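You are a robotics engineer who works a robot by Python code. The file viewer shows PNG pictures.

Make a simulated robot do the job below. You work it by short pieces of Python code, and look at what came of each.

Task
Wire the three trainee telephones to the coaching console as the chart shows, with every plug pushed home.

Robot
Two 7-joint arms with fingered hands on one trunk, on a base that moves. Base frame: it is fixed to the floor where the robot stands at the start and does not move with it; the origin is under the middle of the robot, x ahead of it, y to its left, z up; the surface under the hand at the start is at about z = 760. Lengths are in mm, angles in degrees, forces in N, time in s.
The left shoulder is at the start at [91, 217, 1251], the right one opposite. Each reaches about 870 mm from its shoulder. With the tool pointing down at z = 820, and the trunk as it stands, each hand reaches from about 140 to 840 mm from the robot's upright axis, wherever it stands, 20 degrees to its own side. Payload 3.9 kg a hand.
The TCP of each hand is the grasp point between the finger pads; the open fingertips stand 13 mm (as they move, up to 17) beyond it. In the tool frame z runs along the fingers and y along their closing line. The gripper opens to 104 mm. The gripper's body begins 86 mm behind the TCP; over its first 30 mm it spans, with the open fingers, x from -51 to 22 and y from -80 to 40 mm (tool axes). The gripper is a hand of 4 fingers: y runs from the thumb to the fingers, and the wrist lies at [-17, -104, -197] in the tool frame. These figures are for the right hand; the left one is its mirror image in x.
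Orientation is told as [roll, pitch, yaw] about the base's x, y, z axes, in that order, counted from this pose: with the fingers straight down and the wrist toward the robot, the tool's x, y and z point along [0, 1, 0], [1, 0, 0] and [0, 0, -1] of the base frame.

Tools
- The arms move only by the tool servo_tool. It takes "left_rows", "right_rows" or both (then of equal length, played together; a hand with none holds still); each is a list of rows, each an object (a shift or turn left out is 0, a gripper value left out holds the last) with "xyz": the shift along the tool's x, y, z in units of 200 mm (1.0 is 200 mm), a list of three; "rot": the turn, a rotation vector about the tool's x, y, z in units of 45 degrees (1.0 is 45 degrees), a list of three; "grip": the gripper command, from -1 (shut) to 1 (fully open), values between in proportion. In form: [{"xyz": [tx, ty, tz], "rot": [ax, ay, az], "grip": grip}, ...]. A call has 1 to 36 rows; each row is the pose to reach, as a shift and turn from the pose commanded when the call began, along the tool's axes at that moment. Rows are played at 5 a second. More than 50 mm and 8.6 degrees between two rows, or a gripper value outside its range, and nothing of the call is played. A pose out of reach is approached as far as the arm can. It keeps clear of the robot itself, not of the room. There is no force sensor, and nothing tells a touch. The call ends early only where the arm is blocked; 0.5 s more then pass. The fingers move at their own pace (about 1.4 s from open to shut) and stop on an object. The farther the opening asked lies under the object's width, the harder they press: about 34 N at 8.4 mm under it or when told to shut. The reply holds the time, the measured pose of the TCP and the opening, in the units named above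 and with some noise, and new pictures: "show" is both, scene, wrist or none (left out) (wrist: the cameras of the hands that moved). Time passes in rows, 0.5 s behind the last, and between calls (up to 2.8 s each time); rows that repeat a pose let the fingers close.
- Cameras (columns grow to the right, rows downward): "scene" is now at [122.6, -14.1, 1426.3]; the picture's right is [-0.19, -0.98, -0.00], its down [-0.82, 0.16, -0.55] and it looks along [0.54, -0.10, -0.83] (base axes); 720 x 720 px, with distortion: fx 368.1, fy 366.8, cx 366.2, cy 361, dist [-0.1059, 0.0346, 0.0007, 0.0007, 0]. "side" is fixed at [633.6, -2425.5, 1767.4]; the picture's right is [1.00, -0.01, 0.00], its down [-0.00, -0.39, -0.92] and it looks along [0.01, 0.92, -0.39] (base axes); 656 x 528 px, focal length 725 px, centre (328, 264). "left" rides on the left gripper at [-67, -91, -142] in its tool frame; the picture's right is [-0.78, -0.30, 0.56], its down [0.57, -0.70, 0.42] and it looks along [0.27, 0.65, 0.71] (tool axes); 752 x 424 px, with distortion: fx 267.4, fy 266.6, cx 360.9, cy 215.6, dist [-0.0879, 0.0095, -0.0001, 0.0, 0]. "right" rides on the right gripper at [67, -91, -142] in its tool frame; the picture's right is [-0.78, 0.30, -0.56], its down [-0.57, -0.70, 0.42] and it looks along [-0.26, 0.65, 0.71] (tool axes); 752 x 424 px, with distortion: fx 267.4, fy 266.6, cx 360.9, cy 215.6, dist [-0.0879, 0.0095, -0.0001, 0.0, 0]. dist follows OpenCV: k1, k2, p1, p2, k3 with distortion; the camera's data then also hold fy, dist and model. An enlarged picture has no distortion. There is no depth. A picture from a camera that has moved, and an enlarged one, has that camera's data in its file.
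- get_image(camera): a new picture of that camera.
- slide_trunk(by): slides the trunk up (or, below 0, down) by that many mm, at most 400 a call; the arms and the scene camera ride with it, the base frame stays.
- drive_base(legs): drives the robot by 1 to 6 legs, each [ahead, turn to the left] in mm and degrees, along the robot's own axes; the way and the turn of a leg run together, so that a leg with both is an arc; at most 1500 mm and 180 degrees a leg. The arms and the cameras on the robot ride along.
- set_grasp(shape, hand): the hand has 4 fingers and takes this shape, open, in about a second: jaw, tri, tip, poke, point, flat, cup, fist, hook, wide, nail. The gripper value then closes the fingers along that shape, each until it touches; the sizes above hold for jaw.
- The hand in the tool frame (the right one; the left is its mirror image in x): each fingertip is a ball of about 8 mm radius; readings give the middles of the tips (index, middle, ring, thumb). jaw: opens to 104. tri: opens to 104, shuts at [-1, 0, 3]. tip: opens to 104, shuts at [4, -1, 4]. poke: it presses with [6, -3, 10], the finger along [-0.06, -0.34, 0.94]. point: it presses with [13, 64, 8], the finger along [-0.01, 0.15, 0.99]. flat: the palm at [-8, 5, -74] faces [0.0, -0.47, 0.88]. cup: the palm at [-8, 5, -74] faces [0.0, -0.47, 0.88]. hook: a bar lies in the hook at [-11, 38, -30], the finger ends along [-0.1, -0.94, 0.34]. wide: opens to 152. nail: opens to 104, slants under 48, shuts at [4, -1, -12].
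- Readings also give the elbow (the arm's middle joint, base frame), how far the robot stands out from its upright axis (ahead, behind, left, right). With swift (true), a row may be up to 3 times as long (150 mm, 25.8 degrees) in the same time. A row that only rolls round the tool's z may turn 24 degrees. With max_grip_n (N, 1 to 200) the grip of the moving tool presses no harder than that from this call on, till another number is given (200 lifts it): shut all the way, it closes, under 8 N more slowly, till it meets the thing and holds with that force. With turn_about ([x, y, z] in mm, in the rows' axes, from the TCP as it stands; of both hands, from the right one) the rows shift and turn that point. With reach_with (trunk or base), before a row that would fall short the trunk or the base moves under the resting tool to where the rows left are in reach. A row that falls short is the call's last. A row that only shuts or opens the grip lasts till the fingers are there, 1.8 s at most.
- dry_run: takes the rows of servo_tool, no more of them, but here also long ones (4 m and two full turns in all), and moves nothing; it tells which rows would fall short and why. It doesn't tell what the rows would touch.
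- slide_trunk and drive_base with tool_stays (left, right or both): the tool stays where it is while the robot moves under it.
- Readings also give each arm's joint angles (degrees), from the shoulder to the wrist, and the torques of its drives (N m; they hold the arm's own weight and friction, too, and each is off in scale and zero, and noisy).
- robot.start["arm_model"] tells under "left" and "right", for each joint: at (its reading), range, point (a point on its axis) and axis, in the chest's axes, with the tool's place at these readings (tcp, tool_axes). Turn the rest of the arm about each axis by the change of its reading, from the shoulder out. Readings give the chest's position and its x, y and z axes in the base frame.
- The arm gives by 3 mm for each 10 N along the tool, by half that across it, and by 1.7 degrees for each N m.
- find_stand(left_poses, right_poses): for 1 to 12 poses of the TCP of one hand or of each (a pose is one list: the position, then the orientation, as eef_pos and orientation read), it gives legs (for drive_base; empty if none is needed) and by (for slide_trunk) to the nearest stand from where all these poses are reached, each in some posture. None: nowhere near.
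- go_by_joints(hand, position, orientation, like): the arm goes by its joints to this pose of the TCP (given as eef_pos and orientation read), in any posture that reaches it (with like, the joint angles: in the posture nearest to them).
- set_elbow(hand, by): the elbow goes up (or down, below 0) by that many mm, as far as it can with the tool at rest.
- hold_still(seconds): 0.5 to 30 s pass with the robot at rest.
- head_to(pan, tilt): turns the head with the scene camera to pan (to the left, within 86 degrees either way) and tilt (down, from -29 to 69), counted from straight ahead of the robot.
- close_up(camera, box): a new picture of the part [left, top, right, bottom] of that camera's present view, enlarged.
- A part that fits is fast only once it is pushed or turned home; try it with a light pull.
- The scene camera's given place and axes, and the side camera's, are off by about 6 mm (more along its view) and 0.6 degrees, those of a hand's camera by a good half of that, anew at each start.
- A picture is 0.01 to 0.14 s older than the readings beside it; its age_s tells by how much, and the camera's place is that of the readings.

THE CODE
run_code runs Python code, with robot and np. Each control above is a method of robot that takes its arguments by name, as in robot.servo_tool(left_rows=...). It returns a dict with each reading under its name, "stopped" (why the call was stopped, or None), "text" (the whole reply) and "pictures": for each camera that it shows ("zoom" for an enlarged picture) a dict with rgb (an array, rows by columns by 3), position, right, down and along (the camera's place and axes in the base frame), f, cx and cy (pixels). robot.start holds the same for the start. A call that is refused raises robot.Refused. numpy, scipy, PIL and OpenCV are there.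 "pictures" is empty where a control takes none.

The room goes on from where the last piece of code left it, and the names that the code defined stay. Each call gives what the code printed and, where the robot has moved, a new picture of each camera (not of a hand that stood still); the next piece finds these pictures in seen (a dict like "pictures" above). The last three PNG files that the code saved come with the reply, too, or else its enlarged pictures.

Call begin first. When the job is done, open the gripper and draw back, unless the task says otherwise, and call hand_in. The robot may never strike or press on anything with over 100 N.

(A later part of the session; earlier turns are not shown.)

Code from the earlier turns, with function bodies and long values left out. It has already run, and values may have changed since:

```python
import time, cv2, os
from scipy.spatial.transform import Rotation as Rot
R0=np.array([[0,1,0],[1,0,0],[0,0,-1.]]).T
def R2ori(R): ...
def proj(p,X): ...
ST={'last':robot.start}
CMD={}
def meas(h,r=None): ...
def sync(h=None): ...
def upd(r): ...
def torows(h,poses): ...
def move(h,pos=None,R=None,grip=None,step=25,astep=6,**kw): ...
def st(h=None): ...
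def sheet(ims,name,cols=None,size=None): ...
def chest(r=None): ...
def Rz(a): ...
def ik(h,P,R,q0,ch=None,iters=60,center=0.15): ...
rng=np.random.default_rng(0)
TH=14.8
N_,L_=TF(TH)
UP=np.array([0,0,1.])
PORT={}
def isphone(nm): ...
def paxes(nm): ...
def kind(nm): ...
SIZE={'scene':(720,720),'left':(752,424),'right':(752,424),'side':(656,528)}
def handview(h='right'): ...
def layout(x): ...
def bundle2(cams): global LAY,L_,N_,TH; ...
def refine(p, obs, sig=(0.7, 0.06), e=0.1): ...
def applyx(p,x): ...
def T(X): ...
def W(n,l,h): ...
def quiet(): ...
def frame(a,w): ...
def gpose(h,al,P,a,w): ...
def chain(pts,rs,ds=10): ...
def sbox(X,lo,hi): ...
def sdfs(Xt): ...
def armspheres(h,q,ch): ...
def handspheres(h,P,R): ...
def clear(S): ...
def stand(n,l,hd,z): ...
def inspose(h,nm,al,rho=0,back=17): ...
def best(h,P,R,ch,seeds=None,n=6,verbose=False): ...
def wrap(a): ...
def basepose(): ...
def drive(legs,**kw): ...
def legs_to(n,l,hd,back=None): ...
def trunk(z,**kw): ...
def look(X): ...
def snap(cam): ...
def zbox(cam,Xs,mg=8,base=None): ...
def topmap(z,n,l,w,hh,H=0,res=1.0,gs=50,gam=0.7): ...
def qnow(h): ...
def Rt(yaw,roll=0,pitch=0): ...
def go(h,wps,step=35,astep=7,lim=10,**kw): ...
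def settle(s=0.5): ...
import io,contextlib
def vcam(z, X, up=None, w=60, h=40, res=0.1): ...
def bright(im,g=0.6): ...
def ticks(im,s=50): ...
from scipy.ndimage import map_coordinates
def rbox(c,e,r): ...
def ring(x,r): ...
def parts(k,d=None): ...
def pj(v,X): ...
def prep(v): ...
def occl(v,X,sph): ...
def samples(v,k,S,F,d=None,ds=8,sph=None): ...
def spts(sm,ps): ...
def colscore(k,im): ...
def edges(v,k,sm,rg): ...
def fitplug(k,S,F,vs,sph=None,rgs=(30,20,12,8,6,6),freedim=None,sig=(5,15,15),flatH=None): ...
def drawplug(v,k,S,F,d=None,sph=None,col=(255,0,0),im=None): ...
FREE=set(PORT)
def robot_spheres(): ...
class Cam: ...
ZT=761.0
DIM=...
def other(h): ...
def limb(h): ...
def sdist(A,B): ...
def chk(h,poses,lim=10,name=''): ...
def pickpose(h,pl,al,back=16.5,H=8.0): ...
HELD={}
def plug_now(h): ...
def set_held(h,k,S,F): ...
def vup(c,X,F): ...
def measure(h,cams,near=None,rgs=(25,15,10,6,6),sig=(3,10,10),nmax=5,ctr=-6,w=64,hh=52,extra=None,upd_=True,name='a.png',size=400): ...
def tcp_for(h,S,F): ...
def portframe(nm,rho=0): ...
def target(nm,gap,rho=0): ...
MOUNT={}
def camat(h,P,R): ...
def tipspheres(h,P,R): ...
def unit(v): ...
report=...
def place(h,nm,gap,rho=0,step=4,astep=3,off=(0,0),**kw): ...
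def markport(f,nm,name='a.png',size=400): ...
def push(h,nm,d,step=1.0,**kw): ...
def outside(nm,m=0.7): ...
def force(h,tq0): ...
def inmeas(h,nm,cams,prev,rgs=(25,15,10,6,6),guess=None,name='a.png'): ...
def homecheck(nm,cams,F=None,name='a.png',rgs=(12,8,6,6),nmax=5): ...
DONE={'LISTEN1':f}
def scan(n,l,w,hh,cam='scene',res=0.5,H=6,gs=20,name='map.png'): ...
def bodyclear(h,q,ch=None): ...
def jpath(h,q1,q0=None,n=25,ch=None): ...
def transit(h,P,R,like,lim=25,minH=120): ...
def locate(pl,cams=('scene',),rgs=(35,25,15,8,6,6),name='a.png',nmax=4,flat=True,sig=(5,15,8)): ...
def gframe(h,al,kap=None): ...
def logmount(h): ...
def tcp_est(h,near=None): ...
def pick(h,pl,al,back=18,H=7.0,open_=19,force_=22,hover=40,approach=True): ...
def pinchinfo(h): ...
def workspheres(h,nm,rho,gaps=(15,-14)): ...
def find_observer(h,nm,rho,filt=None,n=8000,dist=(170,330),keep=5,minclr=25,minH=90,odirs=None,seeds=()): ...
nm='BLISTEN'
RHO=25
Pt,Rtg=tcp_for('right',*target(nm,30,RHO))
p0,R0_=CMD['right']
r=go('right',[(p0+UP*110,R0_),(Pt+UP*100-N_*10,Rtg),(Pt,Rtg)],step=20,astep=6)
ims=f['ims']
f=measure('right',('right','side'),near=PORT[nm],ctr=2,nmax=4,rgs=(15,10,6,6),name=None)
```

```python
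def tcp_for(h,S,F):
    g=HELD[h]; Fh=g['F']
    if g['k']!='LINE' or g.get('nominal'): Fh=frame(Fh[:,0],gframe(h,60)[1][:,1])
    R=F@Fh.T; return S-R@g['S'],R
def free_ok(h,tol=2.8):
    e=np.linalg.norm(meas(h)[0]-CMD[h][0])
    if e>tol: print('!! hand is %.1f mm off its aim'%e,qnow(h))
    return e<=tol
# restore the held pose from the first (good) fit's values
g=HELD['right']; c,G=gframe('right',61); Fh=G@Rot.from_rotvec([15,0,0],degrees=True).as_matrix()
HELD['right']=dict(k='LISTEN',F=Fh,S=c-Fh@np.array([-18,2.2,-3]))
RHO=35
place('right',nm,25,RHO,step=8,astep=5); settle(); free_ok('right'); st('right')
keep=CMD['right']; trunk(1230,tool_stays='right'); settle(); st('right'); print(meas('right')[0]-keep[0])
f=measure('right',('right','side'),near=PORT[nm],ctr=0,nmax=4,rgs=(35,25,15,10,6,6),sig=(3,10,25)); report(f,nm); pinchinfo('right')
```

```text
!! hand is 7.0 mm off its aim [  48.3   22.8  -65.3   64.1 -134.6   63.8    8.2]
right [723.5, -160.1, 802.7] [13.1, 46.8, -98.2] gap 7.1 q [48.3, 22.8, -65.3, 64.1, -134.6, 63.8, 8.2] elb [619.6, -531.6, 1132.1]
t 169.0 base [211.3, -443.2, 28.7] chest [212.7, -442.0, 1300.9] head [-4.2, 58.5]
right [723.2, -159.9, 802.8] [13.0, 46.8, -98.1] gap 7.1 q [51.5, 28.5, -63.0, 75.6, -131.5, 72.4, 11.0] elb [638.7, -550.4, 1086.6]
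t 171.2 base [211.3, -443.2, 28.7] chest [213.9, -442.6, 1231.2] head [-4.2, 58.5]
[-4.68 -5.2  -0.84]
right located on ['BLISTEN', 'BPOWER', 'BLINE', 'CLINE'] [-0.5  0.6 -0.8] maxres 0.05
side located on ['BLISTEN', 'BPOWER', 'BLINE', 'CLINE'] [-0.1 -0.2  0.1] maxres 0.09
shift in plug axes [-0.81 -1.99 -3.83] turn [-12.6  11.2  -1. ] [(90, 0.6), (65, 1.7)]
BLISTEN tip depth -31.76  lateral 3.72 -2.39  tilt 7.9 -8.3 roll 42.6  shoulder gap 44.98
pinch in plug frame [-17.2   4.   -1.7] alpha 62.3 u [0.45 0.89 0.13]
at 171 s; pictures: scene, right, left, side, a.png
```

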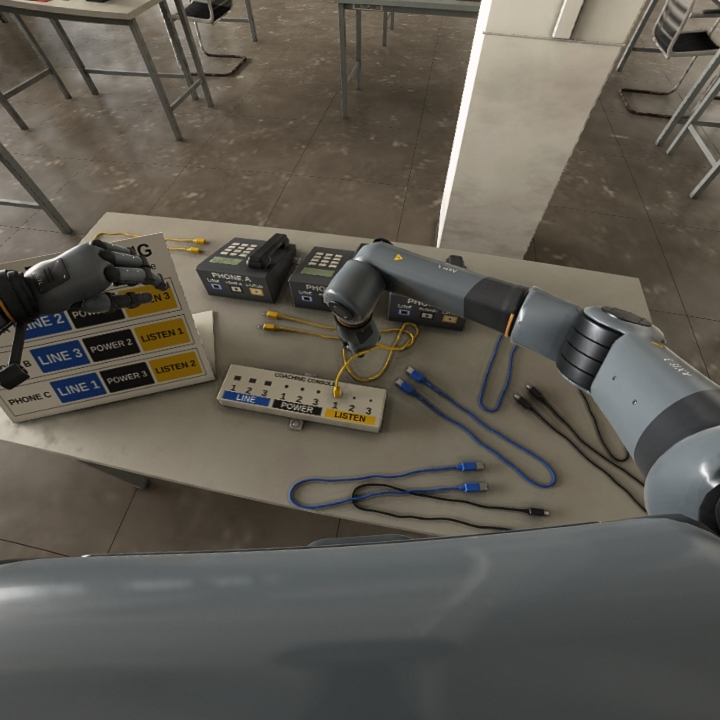

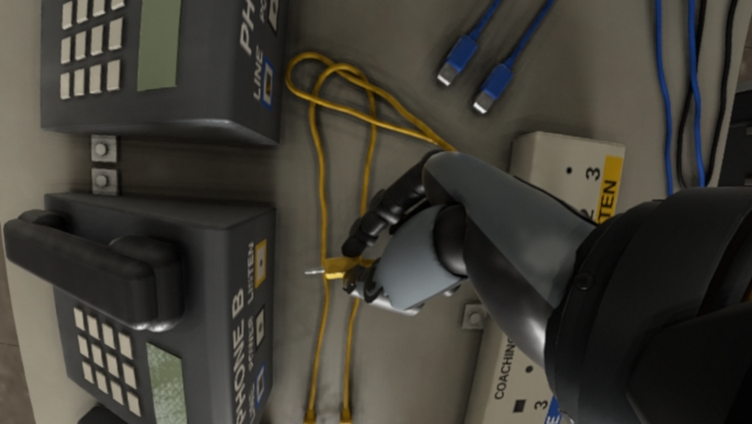

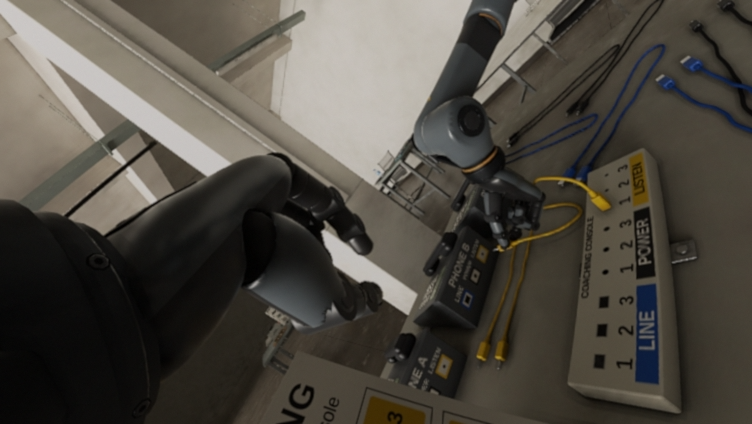

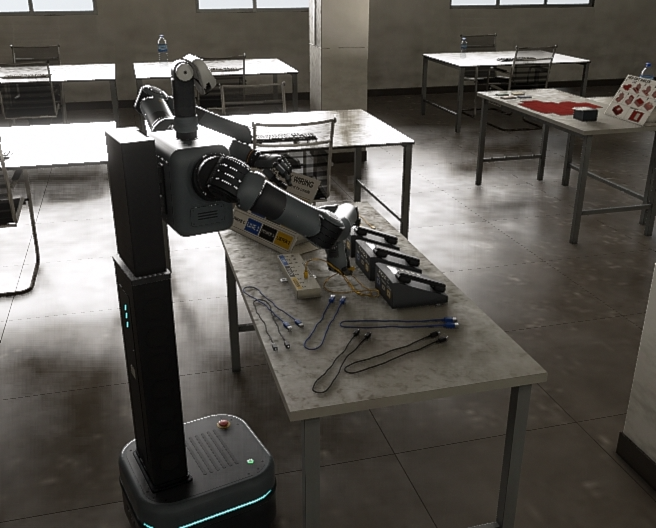

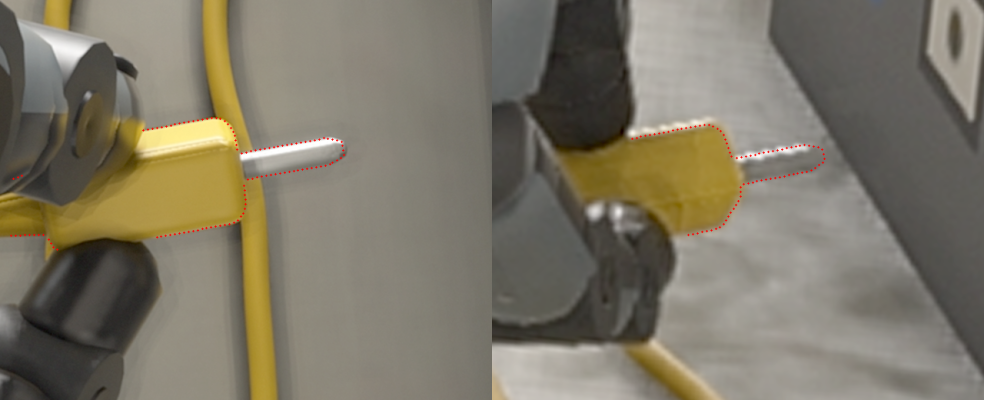

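```python
def play(h,poses,**kw):
    r=None
    for i in range(0,len(poses),24):
        ch=poses[i:i+24]
        r=upd(robot.servo_tool(**{h+'_rows':torows(h,ch)},**kw))
        CMD[h]=(ch[-1][0],ch[-1][1])
        p,R=meas(h); e=np.linalg.norm(p-CMD[h][0]); ea=np.degrees(Rot.from_matrix(R.T@CMD[h][1]).magnitude())
        short=[l for l in r['text'].split('\n') if 'out of reach' in l or 'short by' in l or 'blocked' in l]
        if r.get('stopped') or short or e>20 or ea>8:
            print('OFF',h,round(e,1),round(ea,1),short); sync(h); r['bad']=True; return r
    return r
def align(h,nm,rho,cams,gaps=(10,3,2),tol=0.25,maxit=5,rgs=(20,12,8,6,6),nmax=4):
    it=0
    while True:
        gp=gaps[min(it,len(gaps)-1)]; r=place(h,nm,gp,rho); settle(); it+=1
        if r.get('bad') or not free_ok(h): return None
        with contextlib.redirect_stdout(io.StringIO()) as o: f=measure(h,cams,near=PORT[nm],ctr=1,nmax=nmax,rgs=rgs,w=54,hh=44,name=None,sig=(3,6,10))
        print(o.getvalue().strip().split('\n')[-1][14:],end=' | '); e=report(f,nm); tilt=np.degrees(np.arccos(f['F'][:,0]@portframe(nm)[:,0]))
        if it>=len(gaps) and np.hypot(e[1],e[2])<tol and tilt<2.5 or it>=maxit: break
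    markport(f,nm); f['e']=e; f['lag']=0; return f
f=align('right',nm,RHO,('right','side')); st('right')
```

```text
axes [-1.15  0.44  1.17] turn [-2.2 -0.2 -0.3] [(74, 0.8), (67, 1.4)] | BLISTEN tip depth -11.15  lateral -0.44 1.20  tilt -0.4 0.0 roll 34.9  shoulder gap 24.65
axes [ 1.66  0.26 -0.65] turn [0.8 0.2 0.7] [(79, 0.7), (68, 1.1)] | BLISTEN tip depth -1.34  lateral 0.75 -0.32  tilt 0.7 0.3 roll 35.8  shoulder gap 14.84
axes [0.15 0.42 1.24] turn [ 1.6 -2.4  0.1] [(77, 0.6), (69, 1.2)] | BLISTEN tip depth -1.86  lateral -0.69 1.71  tilt -1.3 2.0 roll 37.3  shoulder gap 15.35
axes [-0.82 -0.48 -0.63] turn [-1.6  0.3  0.2] [(76, 0.7), (65, 1.1)] | BLISTEN tip depth -2.82  lateral 0.07 -0.82  tilt 0.3 -0.1 roll 35.8  shoulder gap 16.32
axes [ 0.69 -0.09 -0.75] turn [ 0.5  0.9 -0.6] [(76, 0.7), (69, 1.1)] | BLISTEN tip depth -1.31  lateral 0.38 -0.90  tilt 0.1 -1.1 roll 36.3  shoulder gap 14.81
right [751.2, -148.1, 804.1] [8.7, 39.3, -107.6] gap 7.0 q [57.1, 20.4, -60.6, 58.3, -126.6, 78.6, 7.8] elb [632.5, -501.1, 1097.5]
t 178.4 base [211.3, -443.2, 28.7] chest [214.0, -442.6, 1231.2] head [-4.2, 58.5]
at 178 s; pictures: scene, right, side, a.png
```

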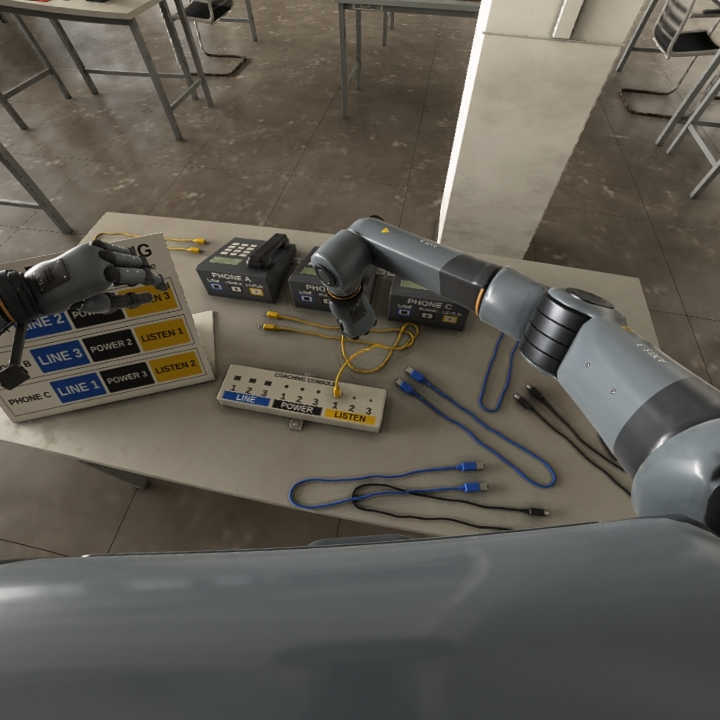

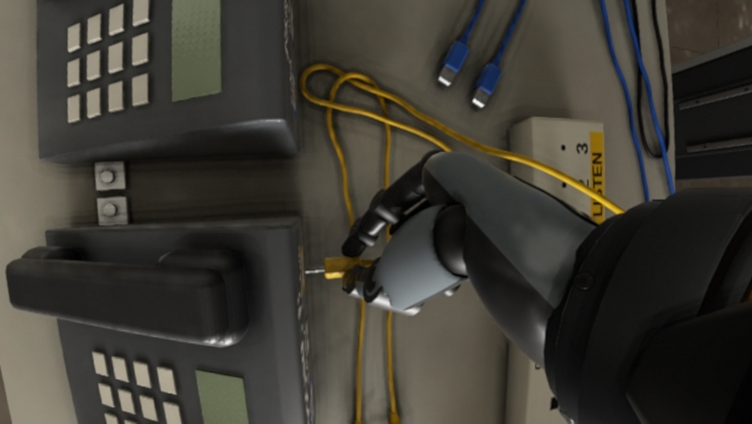

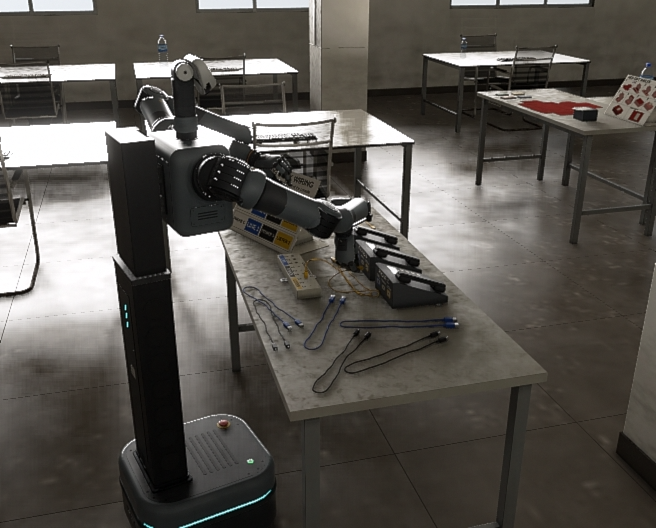

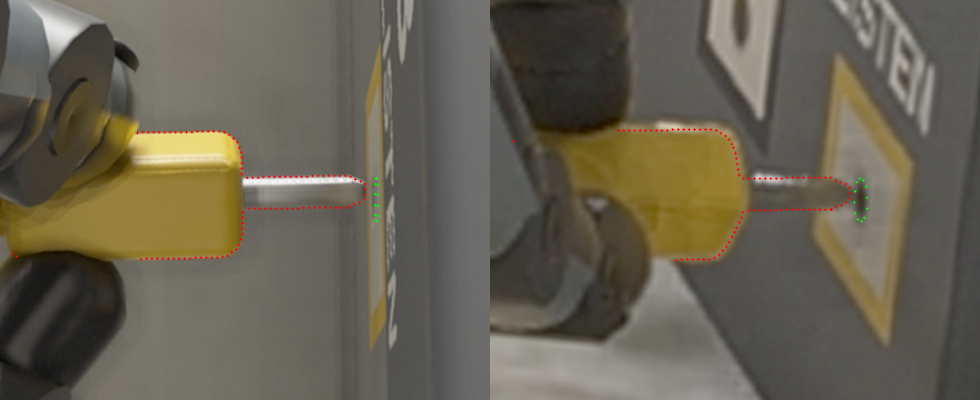

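```python
FRC={'LINE':(30,60,125),'POWER':(22,22,22),'LISTEN':(165,125,30)}
def texture(nm,x,y):
    k=kind(nm); out=np.zeros(x.shape+(3,),np.float32)
    if isphone(nm):
        out[:]=(62,62,64); out[(abs(x)<15)&(abs(y)<11)]=FRC[k]; out[(abs(x)<11.5)&(abs(y)<7.5)]=(165,160,150); m=(abs(x)<19)&(abs(y)<13)
    else:
        out[:]=(150,145,130); m=(abs(x)<11)&(abs(y)<8)
    hole=(abs(x)<6.6)&(abs(y)<4.7) if k=='LINE' else x*x+y*y<{'POWER':3.3,'LISTEN':2.3}[k]**2
    out[hole]=(40,40,38); return out,m
def findport2(z,nm,sph=None,dbg=None,sr=22):
    ex,ey,nrm=paxes(nm); C=PORT[nm]; w=48 if isphone(nm) else 32; v=prep(vcam(z,C,nrm,w,w*0.75,0.1)); H,Wd=v['rgb'].shape[:2]
    gx,gy=np.meshgrid(np.arange(sr,Wd-sr),(np.arange(sr*3,(H-sr)*3)-1)/3.)
    d=np.stack([(gx-v['cx'])/v['f'],(gy-v['cy'])/v['f'],np.ones_like(gy)],-1)@v['_R'].T
    t=((C-v['position'])@nrm)/(d@nrm); X=v['position']+d*t[...,None]
    tex,m=texture(nm,(X-C)@ex,(X-C)@ey); m&=t>0
    tex=cv2.GaussianBlur(tex.reshape(-1,3,tex.shape[1],3).mean(1),(0,0),1.2); m=m.reshape(-1,3,m.shape[1]).all(1); Xc=X[1::3]; n0=m.sum()
    if n0<200: return None
    if sph is not None:
        near=sph[np.linalg.norm(np.cross(sph[:,:3]-v['position'],v['along']),axis=1)<sph[:,3]+30]
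        sm=Xc[::4,::4]; oc=occl(v,sm.reshape(-1,3),near).reshape(sm.shape[:2]); m&=~cv2.resize(oc.astype(np.uint8),(m.shape[1],m.shape[0]),interpolation=cv2.INTER_NEAREST).astype(bool)
    m&=(v['rgb'][sr:-sr,sr:-sr].sum(2)>0)
    if m.sum()<0.6*n0: return None
    im=cv2.GaussianBlur(v['rgb'].astype(np.float32),(0,0),0.8); sc=np.nan_to_num(cv2.matchTemplate(im,tex,cv2.TM_CCOEFF_NORMED,mask=np.repeat(m[...,None],3,2).astype(np.float32)),posinf=0,neginf=0)
    j,i=np.unravel_index(sc.argmax(),sc.shape)
    if not(0<i<sc.shape[1]-1 and 0<j<sc.shape[0]-1): return None
    sub=lambda a,b,c:0.5*(a-c)/min(a-2*b+c,-1e-9); du=i-sr+sub(*sc[j,i-1:i+2]); dv=j-sr+sub(*sc[j-1:j+2,i])
    if dbg is not None:
        o=v['rgb'].copy(); cv2.drawMarker(o,(int(v['cx']+du),int(v['cy']+dv)),(255,0,0),cv2.MARKER_CROSS,20,1); cv2.putText(o,'%s %.2f'%(nm,sc[j,i]),(5,25),0,0.8,(0,255,0),2); dbg.append(bright(o))
    if sc[j,i]<(0.7 if isphone(nm) else 0.8): return None
    Xo=C+(v['right']*du+v['down']*dv)*0.1
    return proj(z,Xo),Xo,(du*0.1,dv*0.1,sc[j,i])
def plugspheres():
    S=[]
    for h,g in HELD.items():
        if g: s,F=plug_now(h); S+=[[*(s+F[:,0]*x),r] for x,r in [(-20,9),(-12,9),(-5,9)]+[(x,7 if g['k']=='LINE' else 3.5) for x in np.arange(2,DIM[g['k']][4],3)]]
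    for nm in DONE: a=portframe(nm)[:,0]; S+=[[*(PORT[nm]-a*x),r] for x,r in((4,9),(12,9),(21,9),(30,5),(36,4))]
    return np.array(S).reshape(-1,4)
def caminit(s,cam,near=None,nmax=7,verbose=True,dbg=None):
    s.cam=cam; s.base=snap(cam); s.x=np.zeros(6); s.n=0; s.found=[]
    if nmax==0: return
    b=s.base; Wd,Hd=SIZE[cam]; todo=[]; sph=np.concatenate([robot_spheres(),plugspheres()])
    for nm in PORT:
        if nm not in FREE and not isphone(nm): continue
        d=PORT[nm]-b['position']; dn=d/np.linalg.norm(d); u=proj(b,PORT[nm]); ex,ey,nr=paxes(nm)
        pts=PORT[nm]+np.array([[i,j] for i in(-1,0,1) for j in(-1,0,1)])@np.array([ex*12,ey*7])*(1 if isphone(nm) else .4)
        if dn@b['along']>0.55 and -dn@nr>(0.045 if isphone(nm) else 0.09) and 20<u[0]<Wd-20 and 20<u[1]<Hd-20 and occl(b,pts,sph).mean()<0.4:
            if min(x.min() for x in sdfs(T(PORT[nm]+nr*3+np.linspace(0.02,1,40)[:,None]*(-d))).values())>0: todo.append((nm,u))
    if near is not None: todo.sort(key=lambda t:np.linalg.norm(PORT[t[0]]-near))
    ob=[]; tries=0
    while todo and len(ob)<nmax and tries<4:
        grp=[t for t in todo if np.all(np.abs(t[1]-todo[0][1])<[80,80*Hd/Wd])][:nmax]; dist=min(np.linalg.norm(PORT[t[0]]-b['position']) for t in grp); tries+=1
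        z=zbox(cam,[PORT[t[0]] for t in grp],b['f']*22/dist,b)
        for nm,u in grp:
            f=findport2(z,nm,sph,dbg)
            if f is not None: ob.append((z,f[0],PORT[nm])); s.found.append(nm)
        todo=[t for t in todo if all(t[0]!=g[0] for g in grp)]
    m=0
    if ob: s.x,m=refine(b,ob); s.n=len(ob)
    if verbose or m>0.5: print(cam,'located on',s.found,s.x[:3].round(1),'maxres',round(m,2))
Cam.__init__=caminit
dbg=[]
for c in('right','side','left'): Cam(c,PORT[nm],4,dbg=dbg)
sheet(dbg,'dbg.png',cols=6,size=180)
f=measure('right',('right','side','left'),near=PORT[nm],ctr=1,nmax=4,rgs=(15,10,6,6),w=54,hh=44,name=None,sig=(3,6,10)); report(f,nm); markport(f,nm)
```

```text
right located on ['BLISTEN', 'BPOWER', 'BLINE', 'CLINE'] [-0.6  0.9 -0.1] maxres 0.04
side located on ['BLISTEN', 'BPOWER', 'CLINE', 'CPOWER'] [-0.2 -0.1  0.2] maxres 0.06
left located on ['BPOWER', 'BLINE', 'CLISTEN', 'ALISTEN'] [ 0.6 -0.4 -0. ] maxres 0.05
right located on ['BLISTEN', 'BPOWER', 'BLINE', 'CLINE'] [-0.6  0.9 -0.1] maxres 0.04
side located on ['BLISTEN', 'BPOWER', 'CLINE', 'CPOWER'] [-0.2 -0.1  0.2] maxres 0.06
left located on ['BPOWER', 'BLINE', 'CLISTEN', 'ALISTEN'] [ 0.6 -0.4 -0. ] maxres 0.05
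shift in plug axes [ 0.15 -0.36 -0.04] turn [-0.8 -0.3 -0.7] [(77, 0.5), (67, 1.1), (58, 1.8)]
BLISTEN tip depth -1.16  lateral -0.05 -1.19  tilt -0.6 -1.2 roll 35.5  shoulder gap 14.66
at 178 s; pictures: dbg.png, a.png
```

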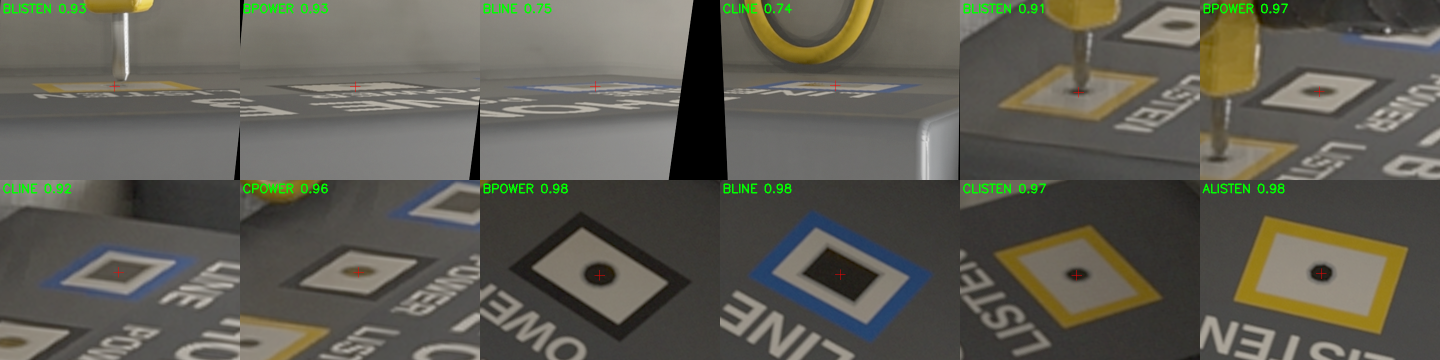

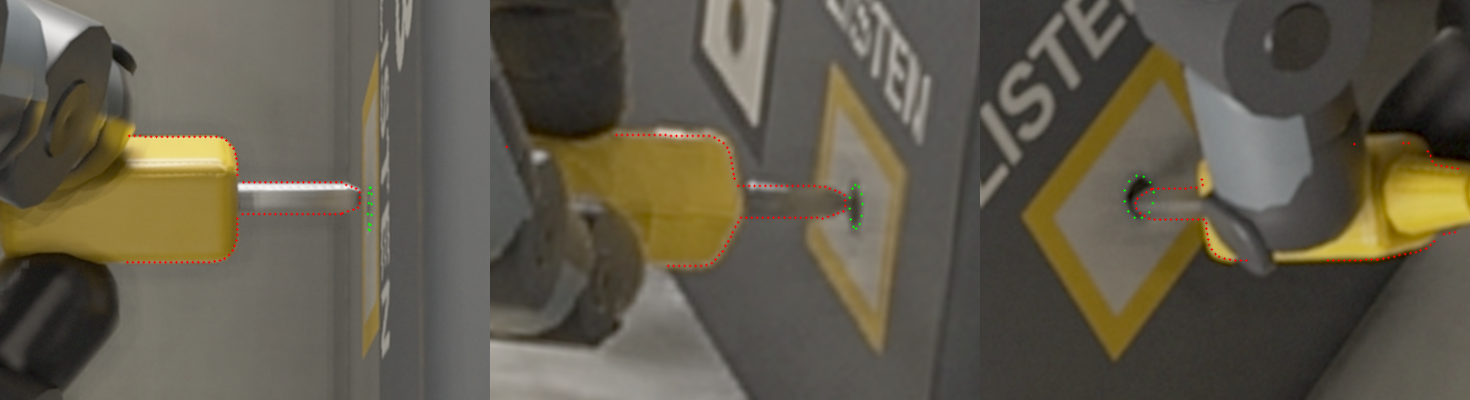

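```python
def align(h,nm,rho,cams,gaps=(10,2.5,2),tol=0.25,maxit=5,rgs=(20,12,8,6,6),nmax=4,f=None,tiltol=2.0):
    it=0; F0=portframe(nm); k=kind(nm)
    while True:
        gp=gaps[min(it,len(gaps)-1)]; S,F=plug_now(h); tilt=np.degrees(np.arccos(min(1,F[:,0]@F0[:,0])))
        if k=='LINE': tilt=np.degrees(Rot.from_matrix(F.T@portframe(nm,rho)).magnitude())
        if tilt>tiltol or (it==0 and f is None): r=place(h,nm,gp,rho)
        else: r=move(h,CMD[h][0]+(PORT[nm]-F0[:,0]*gp)-(S+F[:,0]*DIM[k][4]),CMD[h][1],step=3)
        settle(); it+=1
        if r.get('bad') or not free_ok(h): return None
        with contextlib.redirect_stdout(io.StringIO()) as o: f=measure(h,cams,near=PORT[nm],ctr=1,nmax=nmax,rgs=rgs,w=54,hh=44,name=None,sig=(3,6,10))
        ls=o.getvalue().strip().split('\n'); print([l.count("'")//2 for l in ls[:-1]],ls[-1][19:],end=' | '); e=report(f,nm); tilt=np.degrees(np.arccos(f['F'][:,0]@F0[:,0]))
        if it>=len(gaps) and np.hypot(e[1],e[2])<tol and tilt<tiltol+.7 or it>=maxit: break
    markport(f,nm); f['e']=e; f['lag']=0; return f
f=align('right',nm,RHO,('right','side','left'),gaps=(1.5,),f=f,maxit=3)
```

```text
[4, 4, 4] [-0.45 -0.29  0.07] turn [0.4 1.2 0.2] [(80, 0.5), (69, 1.7), (54, 1.9)] | BLISTEN tip depth -1.96  lateral -0.06 -0.30  tilt 0.3 -2.1 roll 35.9  shoulder gap 15.45
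[4, 4, 4] [ 0.59 -0.63 -0.56] turn [-1.9  0.  -0.6] [(77, 0.6), (66, 1.7), (74, 1.7)] | BLISTEN tip depth -0.91  lateral -0.29 -0.90  tilt -0.5 -0.3 roll 33.9  shoulder gap 14.41
[4, 4, 4] [0.15 0.41 0.64] turn [-0.4  1.9 -1.6] [(76, 1.7), (69, 1.1), (58, 1.2)] | BLISTEN tip depth -1.37  lateral -0.07 0.17  tilt -0.7 -2.8 roll 33.5  shoulder gap 14.85
at 182 s; pictures: scene, side, a.png
```

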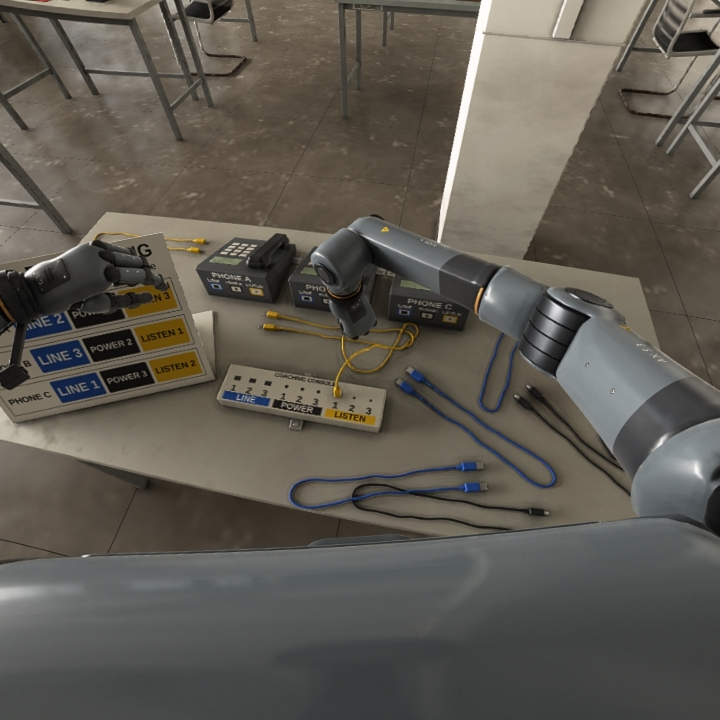

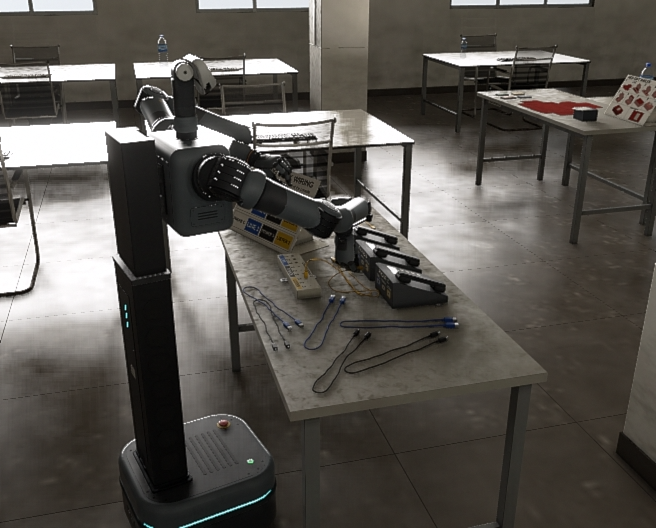

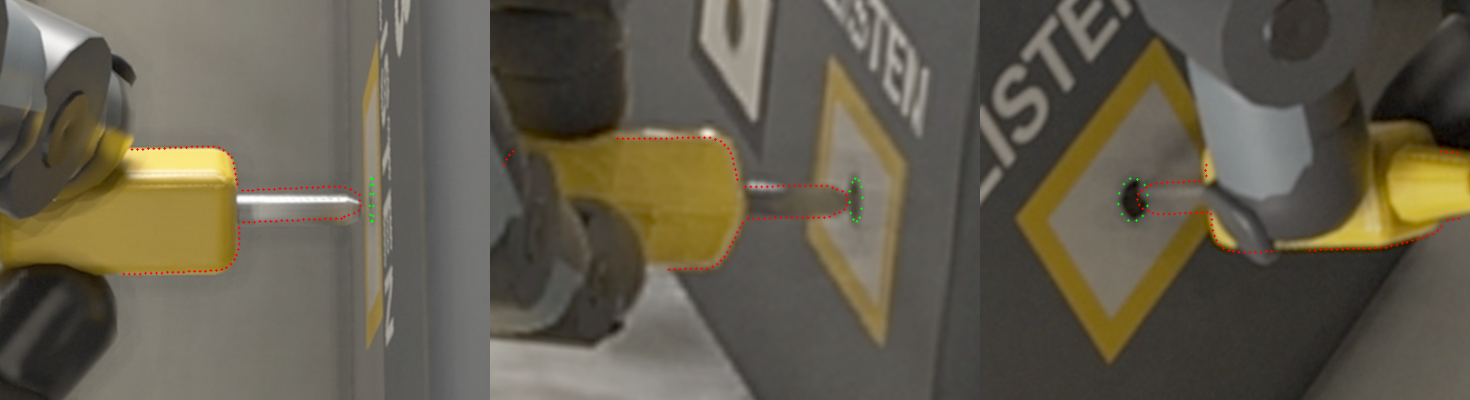

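```python
def edges(v,k,sm,rg):
    s=np.arange(-rg,rg+1.); x=sm[:,4:5]+sm[:,6:7]*s; y=sm[:,5:6]+sm[:,7:8]*s
    pr=np.mean([np.stack([map_coordinates(v['_im'][...,c],[y+o*sm[:,6:7],x-o*sm[:,7:8]],order=1,mode='nearest') for c in range(3)],-1) for o in(-4,-2,0,2,4)],0)
    g=np.linalg.norm(np.gradient(pr,axis=1),axis=2); cs=colscore(k,pr); pin=(sm[:,0]==1)[:,None]
    if cs is not None: g=np.where(~pin,np.maximum(-np.gradient(cs,axis=1),0)*1.5,g)
    pk=np.zeros_like(g,bool); pk[:,1:-1]=(g[:,1:-1]>=g[:,:-2])&(g[:,1:-1]>=g[:,2:])
    cap=np.where(pin,2.0,8.0 if cs is not None else 4.0)
    sc=np.minimum(g,cap)*(1+0.03*np.log1p(g))*np.exp(-(s/rg)**2)*pk; i=sc.argmax(1).clip(1,len(s)-2); ar=np.arange(len(sm))
    a,b,c=g[ar,i-1],g[ar,i],g[ar,i+1]; sub=np.clip(0.5*(a-c)/np.minimum(a-2*b+c,-1e-6),-1,1)
    wc=np.clip(0.17/(np.linalg.norm(v['position']-v.get('X',v['position']))/{'side':4350,'scene':2200}.get(v.get('cam'),1600)+1e-9),0.4,1)
    return s[i]+sub,np.clip(b/3,0,1)*np.where(pin[:,0],0.7,1)*wc*(sc.max(1)>0)
_vc=Cam.view
def _view(s,X,up=None,w=70,h=50,res=0.1):
    v=_vc(s,X,up,w,h,res); v['X']=np.array(X); return v
Cam.view=_view
f=measure('right',('right','side','left'),near=PORT[nm],ctr=1,nmax=4,rgs=(15,10,6,6),w=54,hh=44,name=None,sig=(3,6,10)); e=report(f,nm); markport(f,nm)
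```

```text
right located on ['BLISTEN', 'BPOWER', 'BLINE', 'CLINE'] [ 1.  -0.7  0.7] maxres 0.17
side located on ['BLISTEN', 'BPOWER', 'CLINE', 'CPOWER'] [-0.2 -0.2  0.2] maxres 0.06
left located on ['BPOWER', 'BLINE', 'CLISTEN', 'ALISTEN'] [ 0.6 -0.4 -0. ] maxres 0.05
shift in plug axes [-0.17  0.04  0.43] turn [ 1.6 -2.8  0. ] [(78, 0.4), (70, 0.4), (61, 0.2)]
BLISTEN tip depth -1.51  lateral -0.63 1.11  tilt -2.2 -0.5 roll 35.1  shoulder gap 15.00
at 182 s; pictures: a.png
```

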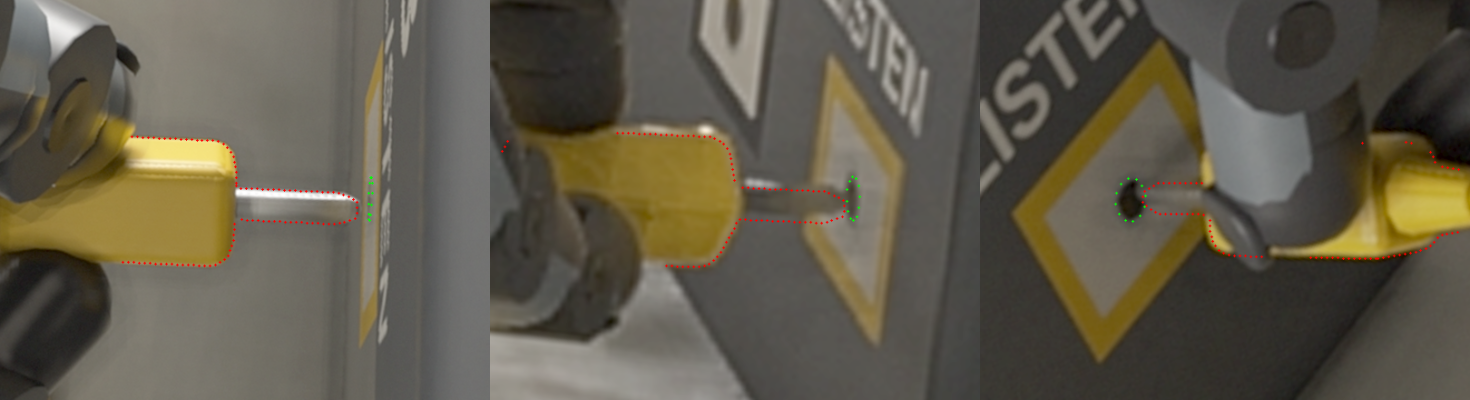

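```python
p,R=CMD['right']; F0=portframe(nm)
move('right',p+F0[:,1]*0.35-F0[:,2]*1.1,R); settle()
f=measure('right',('right','side','left'),near=PORT[nm],ctr=1,nmax=4,rgs=(15,10,6,6),w=54,hh=44,name=None,sig=(3,6,10)); e=report(f,nm); markport(f,nm)
```

```text
right located on ['BLISTEN', 'BPOWER', 'BLINE', 'CLINE'] [ 0.1 -0.7 -0.6] maxres 0.11
side located on ['BLISTEN', 'BPOWER', 'CLINE', 'CPOWER'] [-0.2 -0.1  0.1] maxres 0.06
left located on ['BPOWER', 'BLINE', 'CLISTEN', 'ALISTEN'] [ 0.6 -0.4 -0.1] maxres 0.04
shift in plug axes [-0.6  -0.61 -0.56] turn [-0.1 -0.2 -0.4] [(80, 0.4), (71, 0.2), (64, 0.2)]
BLISTEN tip depth -2.13  lateral -0.55 -0.81  tilt -2.7 -0.6 roll 35.0  shoulder gap 15.61
at 183 s; pictures: scene, side, a.png
```

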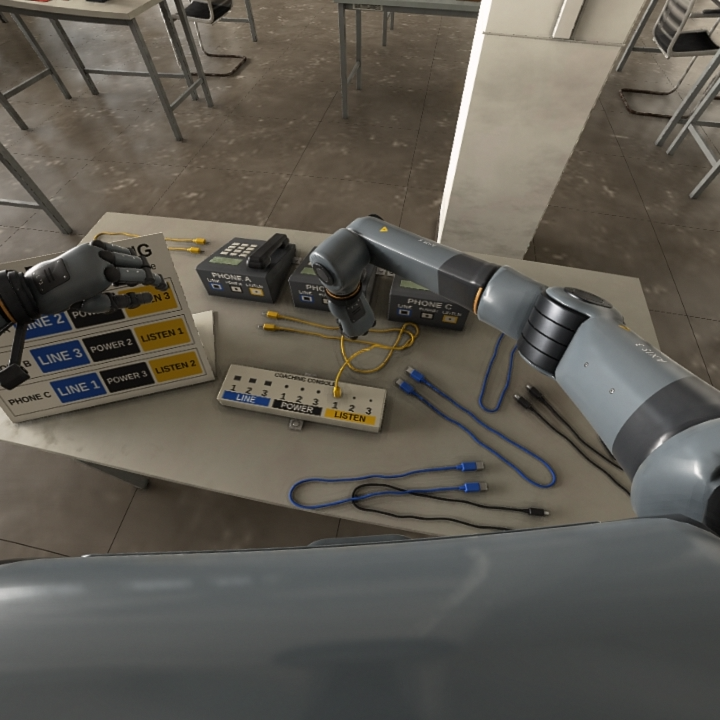

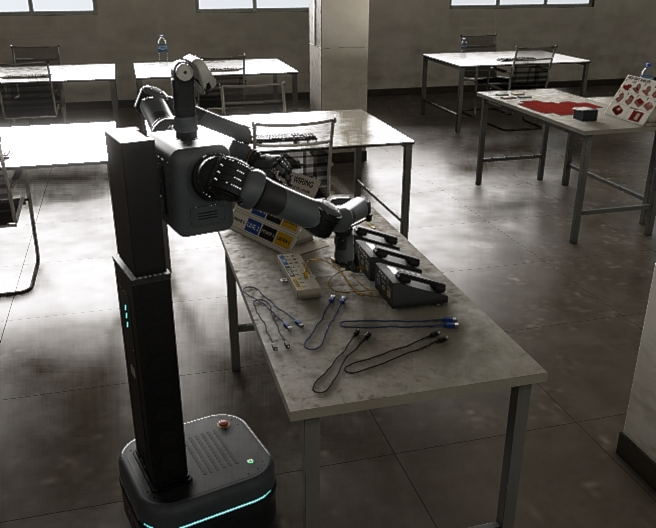

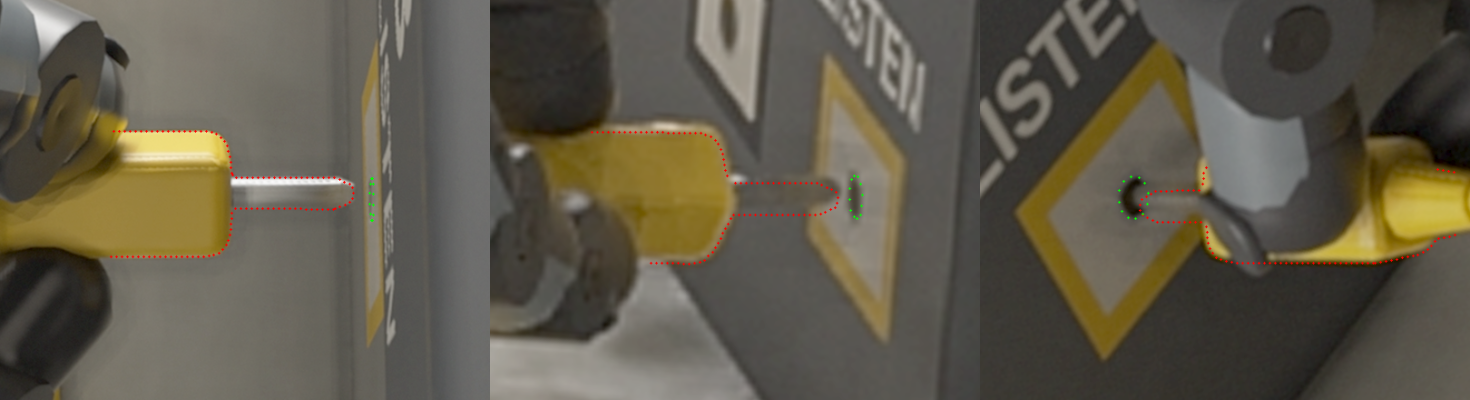

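```python
def truecam(h,near):
    c=Cam(h,near,4,verbose=False); return applyx(c.base,c.x)['position'],c.base['position']
p,R=CMD['right']; p=p-N_*2; move('right',p,R); settle()
t0_,r0_=truecam('right',PORT[nm]); m0=meas('right')[0]; F0=portframe(nm)
for dl in [0,0,0.3,0.6,0.9,1.2,0.9,0.6,0,-1,0]:
    move('right',p+F0[:,2]*dl,R); settle(); t1,r1=truecam('right',PORT[nm])
    print(dl,'true',(F0.T@(t1-t0_)).round(2),'rep cam',(F0.T@(r1-r0_)).round(2),'tcp',(F0.T@(meas('right')[0]-m0)).round(2),qnow('right'))
quiet()
```

```text
0 true [-0.01  0.12 -0.05] rep cam [ 0.03  0.   -0.1 ] tcp [ 0.03  0.   -0.1 ] [  57.2   20.2  -60.5   58.5 -126.4   79.5    9.9]
0 true [-0.02 -0.04  0.04] rep cam [-0.07  0.   -0.12] tcp [ 0.03  0.   -0.1 ] [  57.2   20.2  -60.5   58.5 -126.4   79.5    9.9]
0.3 true [ 0.05 -0.06  0.47] rep cam [-0.34  1.    0.11] tcp [ 1.44 -0.9   0.8 ] [  57.2   20.3  -60.5   58.6 -126.4   79.4    9.9]
0.6 true [ 0.09 -0.06  0.54] rep cam [-0.34  1.1   0.11] tcp [ 1.44 -0.8   0.8 ] [  57.2   20.3  -60.5   58.6 -126.4   79.4    9.9]
0.9 true [ 0.3  -0.44  1.64] rep cam [-0.17  0.5   1.41] tcp [ 0.59 -1.4   1.29] [  57.1   20.4  -60.5   58.6 -126.3   79.4    9.9]
1.2 true [ 0.47 -0.68  1.56] rep cam [-0.05  0.3   1.33] tcp [ 0.83 -1.6   1.15] [  57.1   20.4  -60.5   58.5 -126.3   79.4    9.8]
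0.9 true [ 0.55 -0.88  1.34] rep cam [0.03 0.1  1.04] tcp [ 0.9  -1.4   1.69] [  57.1   20.3  -60.5   58.4 -126.3   79.3    9.8]
0.6 true [ 0.55 -0.89  1.34] rep cam [0.03 0.1  1.04] tcp [ 0.9  -1.4   1.69] [  57.1   20.3  -60.5   58.4 -126.3   79.3    9.8]
0 true [-0.24 -0.22  0.18] rep cam [-0.56  0.5  -0.25] tcp [ 0.8  -1.    0.11] [  57.2   20.2  -60.5   58.5 -126.4   79.4   10. ]
-1 true [ 0.68 -0.61 -0.89] rep cam [ 1.15 -0.1  -0.83] tcp [ 1.17 -0.7  -0.52] [  57.4   19.9  -60.5   57.9 -126.4   79.3    9.8]
0 true [ 0.01 -0.98  0.63] rep cam [-0.69 -0.2   0.64] tcp [ 0.36 -1.1   0.2 ] [  57.2   20.2  -60.6   58.4 -126.3   79.3    9.9]
at 194 s; pictures: scene, side, n.png
```

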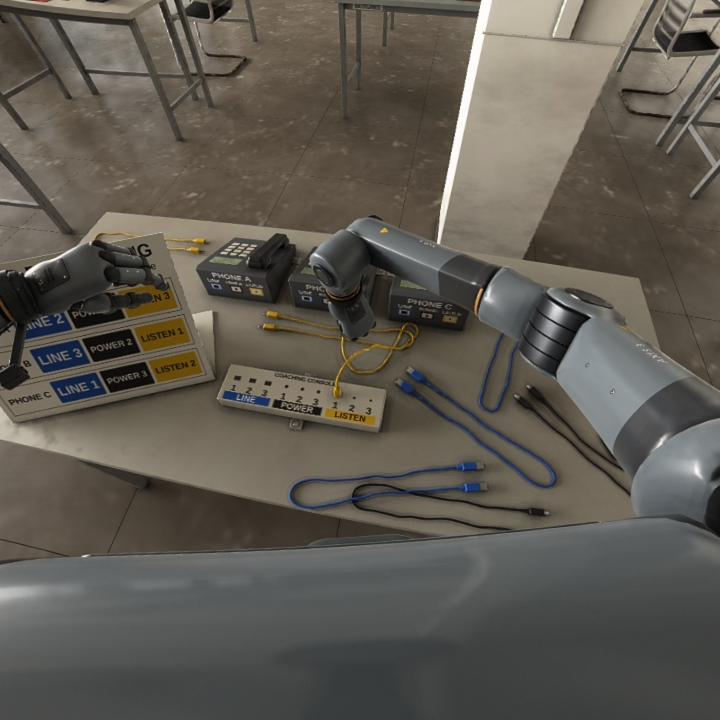

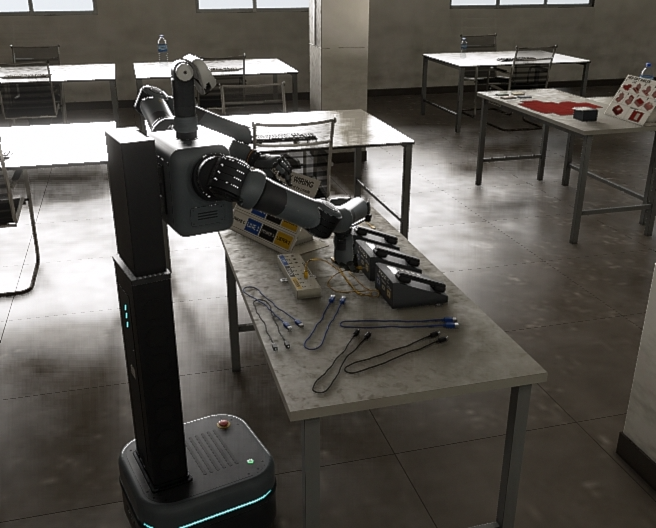

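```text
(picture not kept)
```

```python
f=align('right',nm,RHO,('right','side','left'),gaps=(1.5,),f=f,maxit=2,tol=0.5,tiltol=3.5)
tq0=np.array(ST['last']['right_joint torques']); e=f['e']
p,R=CMD['right']; move('right',p+F0[:,0]*(5-e[0])-F0[:,1:]@e[1:]*0.5,R,step=0.8); settle(); print(F0.T@force('right',tq0))
f=inmeas('right',nm,('right','side','left'),f,guess=10)
```

```text
[4, 4, 4] [ 0.72 -0.13  0.95] turn [ 1.5 -0.7  0.3] [(75, 0.5), (69, 0.2), (65, 0.4)] | BLISTEN tip depth -0.80  lateral -0.73 0.88  tilt -2.9 0.2 roll 36.4  shoulder gap 14.29
[4, 4, 4] [-0.39 -0.04 -0.18] turn [0.5 0.  0.1] [(77, 0.4), (71, 0.2), (61, 0.3)] | BLISTEN tip depth -1.88  lateral 0.11 -0.17  tilt -2.8 0.2 roll 36.9  shoulder gap 15.37
[ 2.27  0.78 -0.86]
right located on ['BLISTEN', 'BPOWER', 'LISTEN3'] [-0.   1.1  0.1] maxres 0.11
side located on ['BLISTEN', 'BPOWER', 'CLINE', 'CPOWER', 'CLISTEN'] [-0.3 -0.3  0.3] maxres 0.06
left located on ['BPOWER', 'BLINE', 'CLISTEN', 'ALISTEN', 'POWER3', 'POWER2', 'LISTEN2', 'POWER1'] [ 0.5 -0.6  0.2] maxres 0.09
shift in plug axes [-0.33  0.11  0.21] turn [-1.5 -0.9 -3.2] [(66, 0.5), (50, 0.5), (60, 0.2)]
BLISTEN tip depth 3.10  lateral -0.92 -0.03  tilt -5.9 -1.0 roll 35.5  shoulder gap 10.32
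lag 1.8 tcp off [-0.1  0.8  1.2] tips [[9.1, 10.6, 4.0], [-3.0, -8.8, 2.0]] 6.3
at 199 s; pictures: scene, right, side, a.png
```

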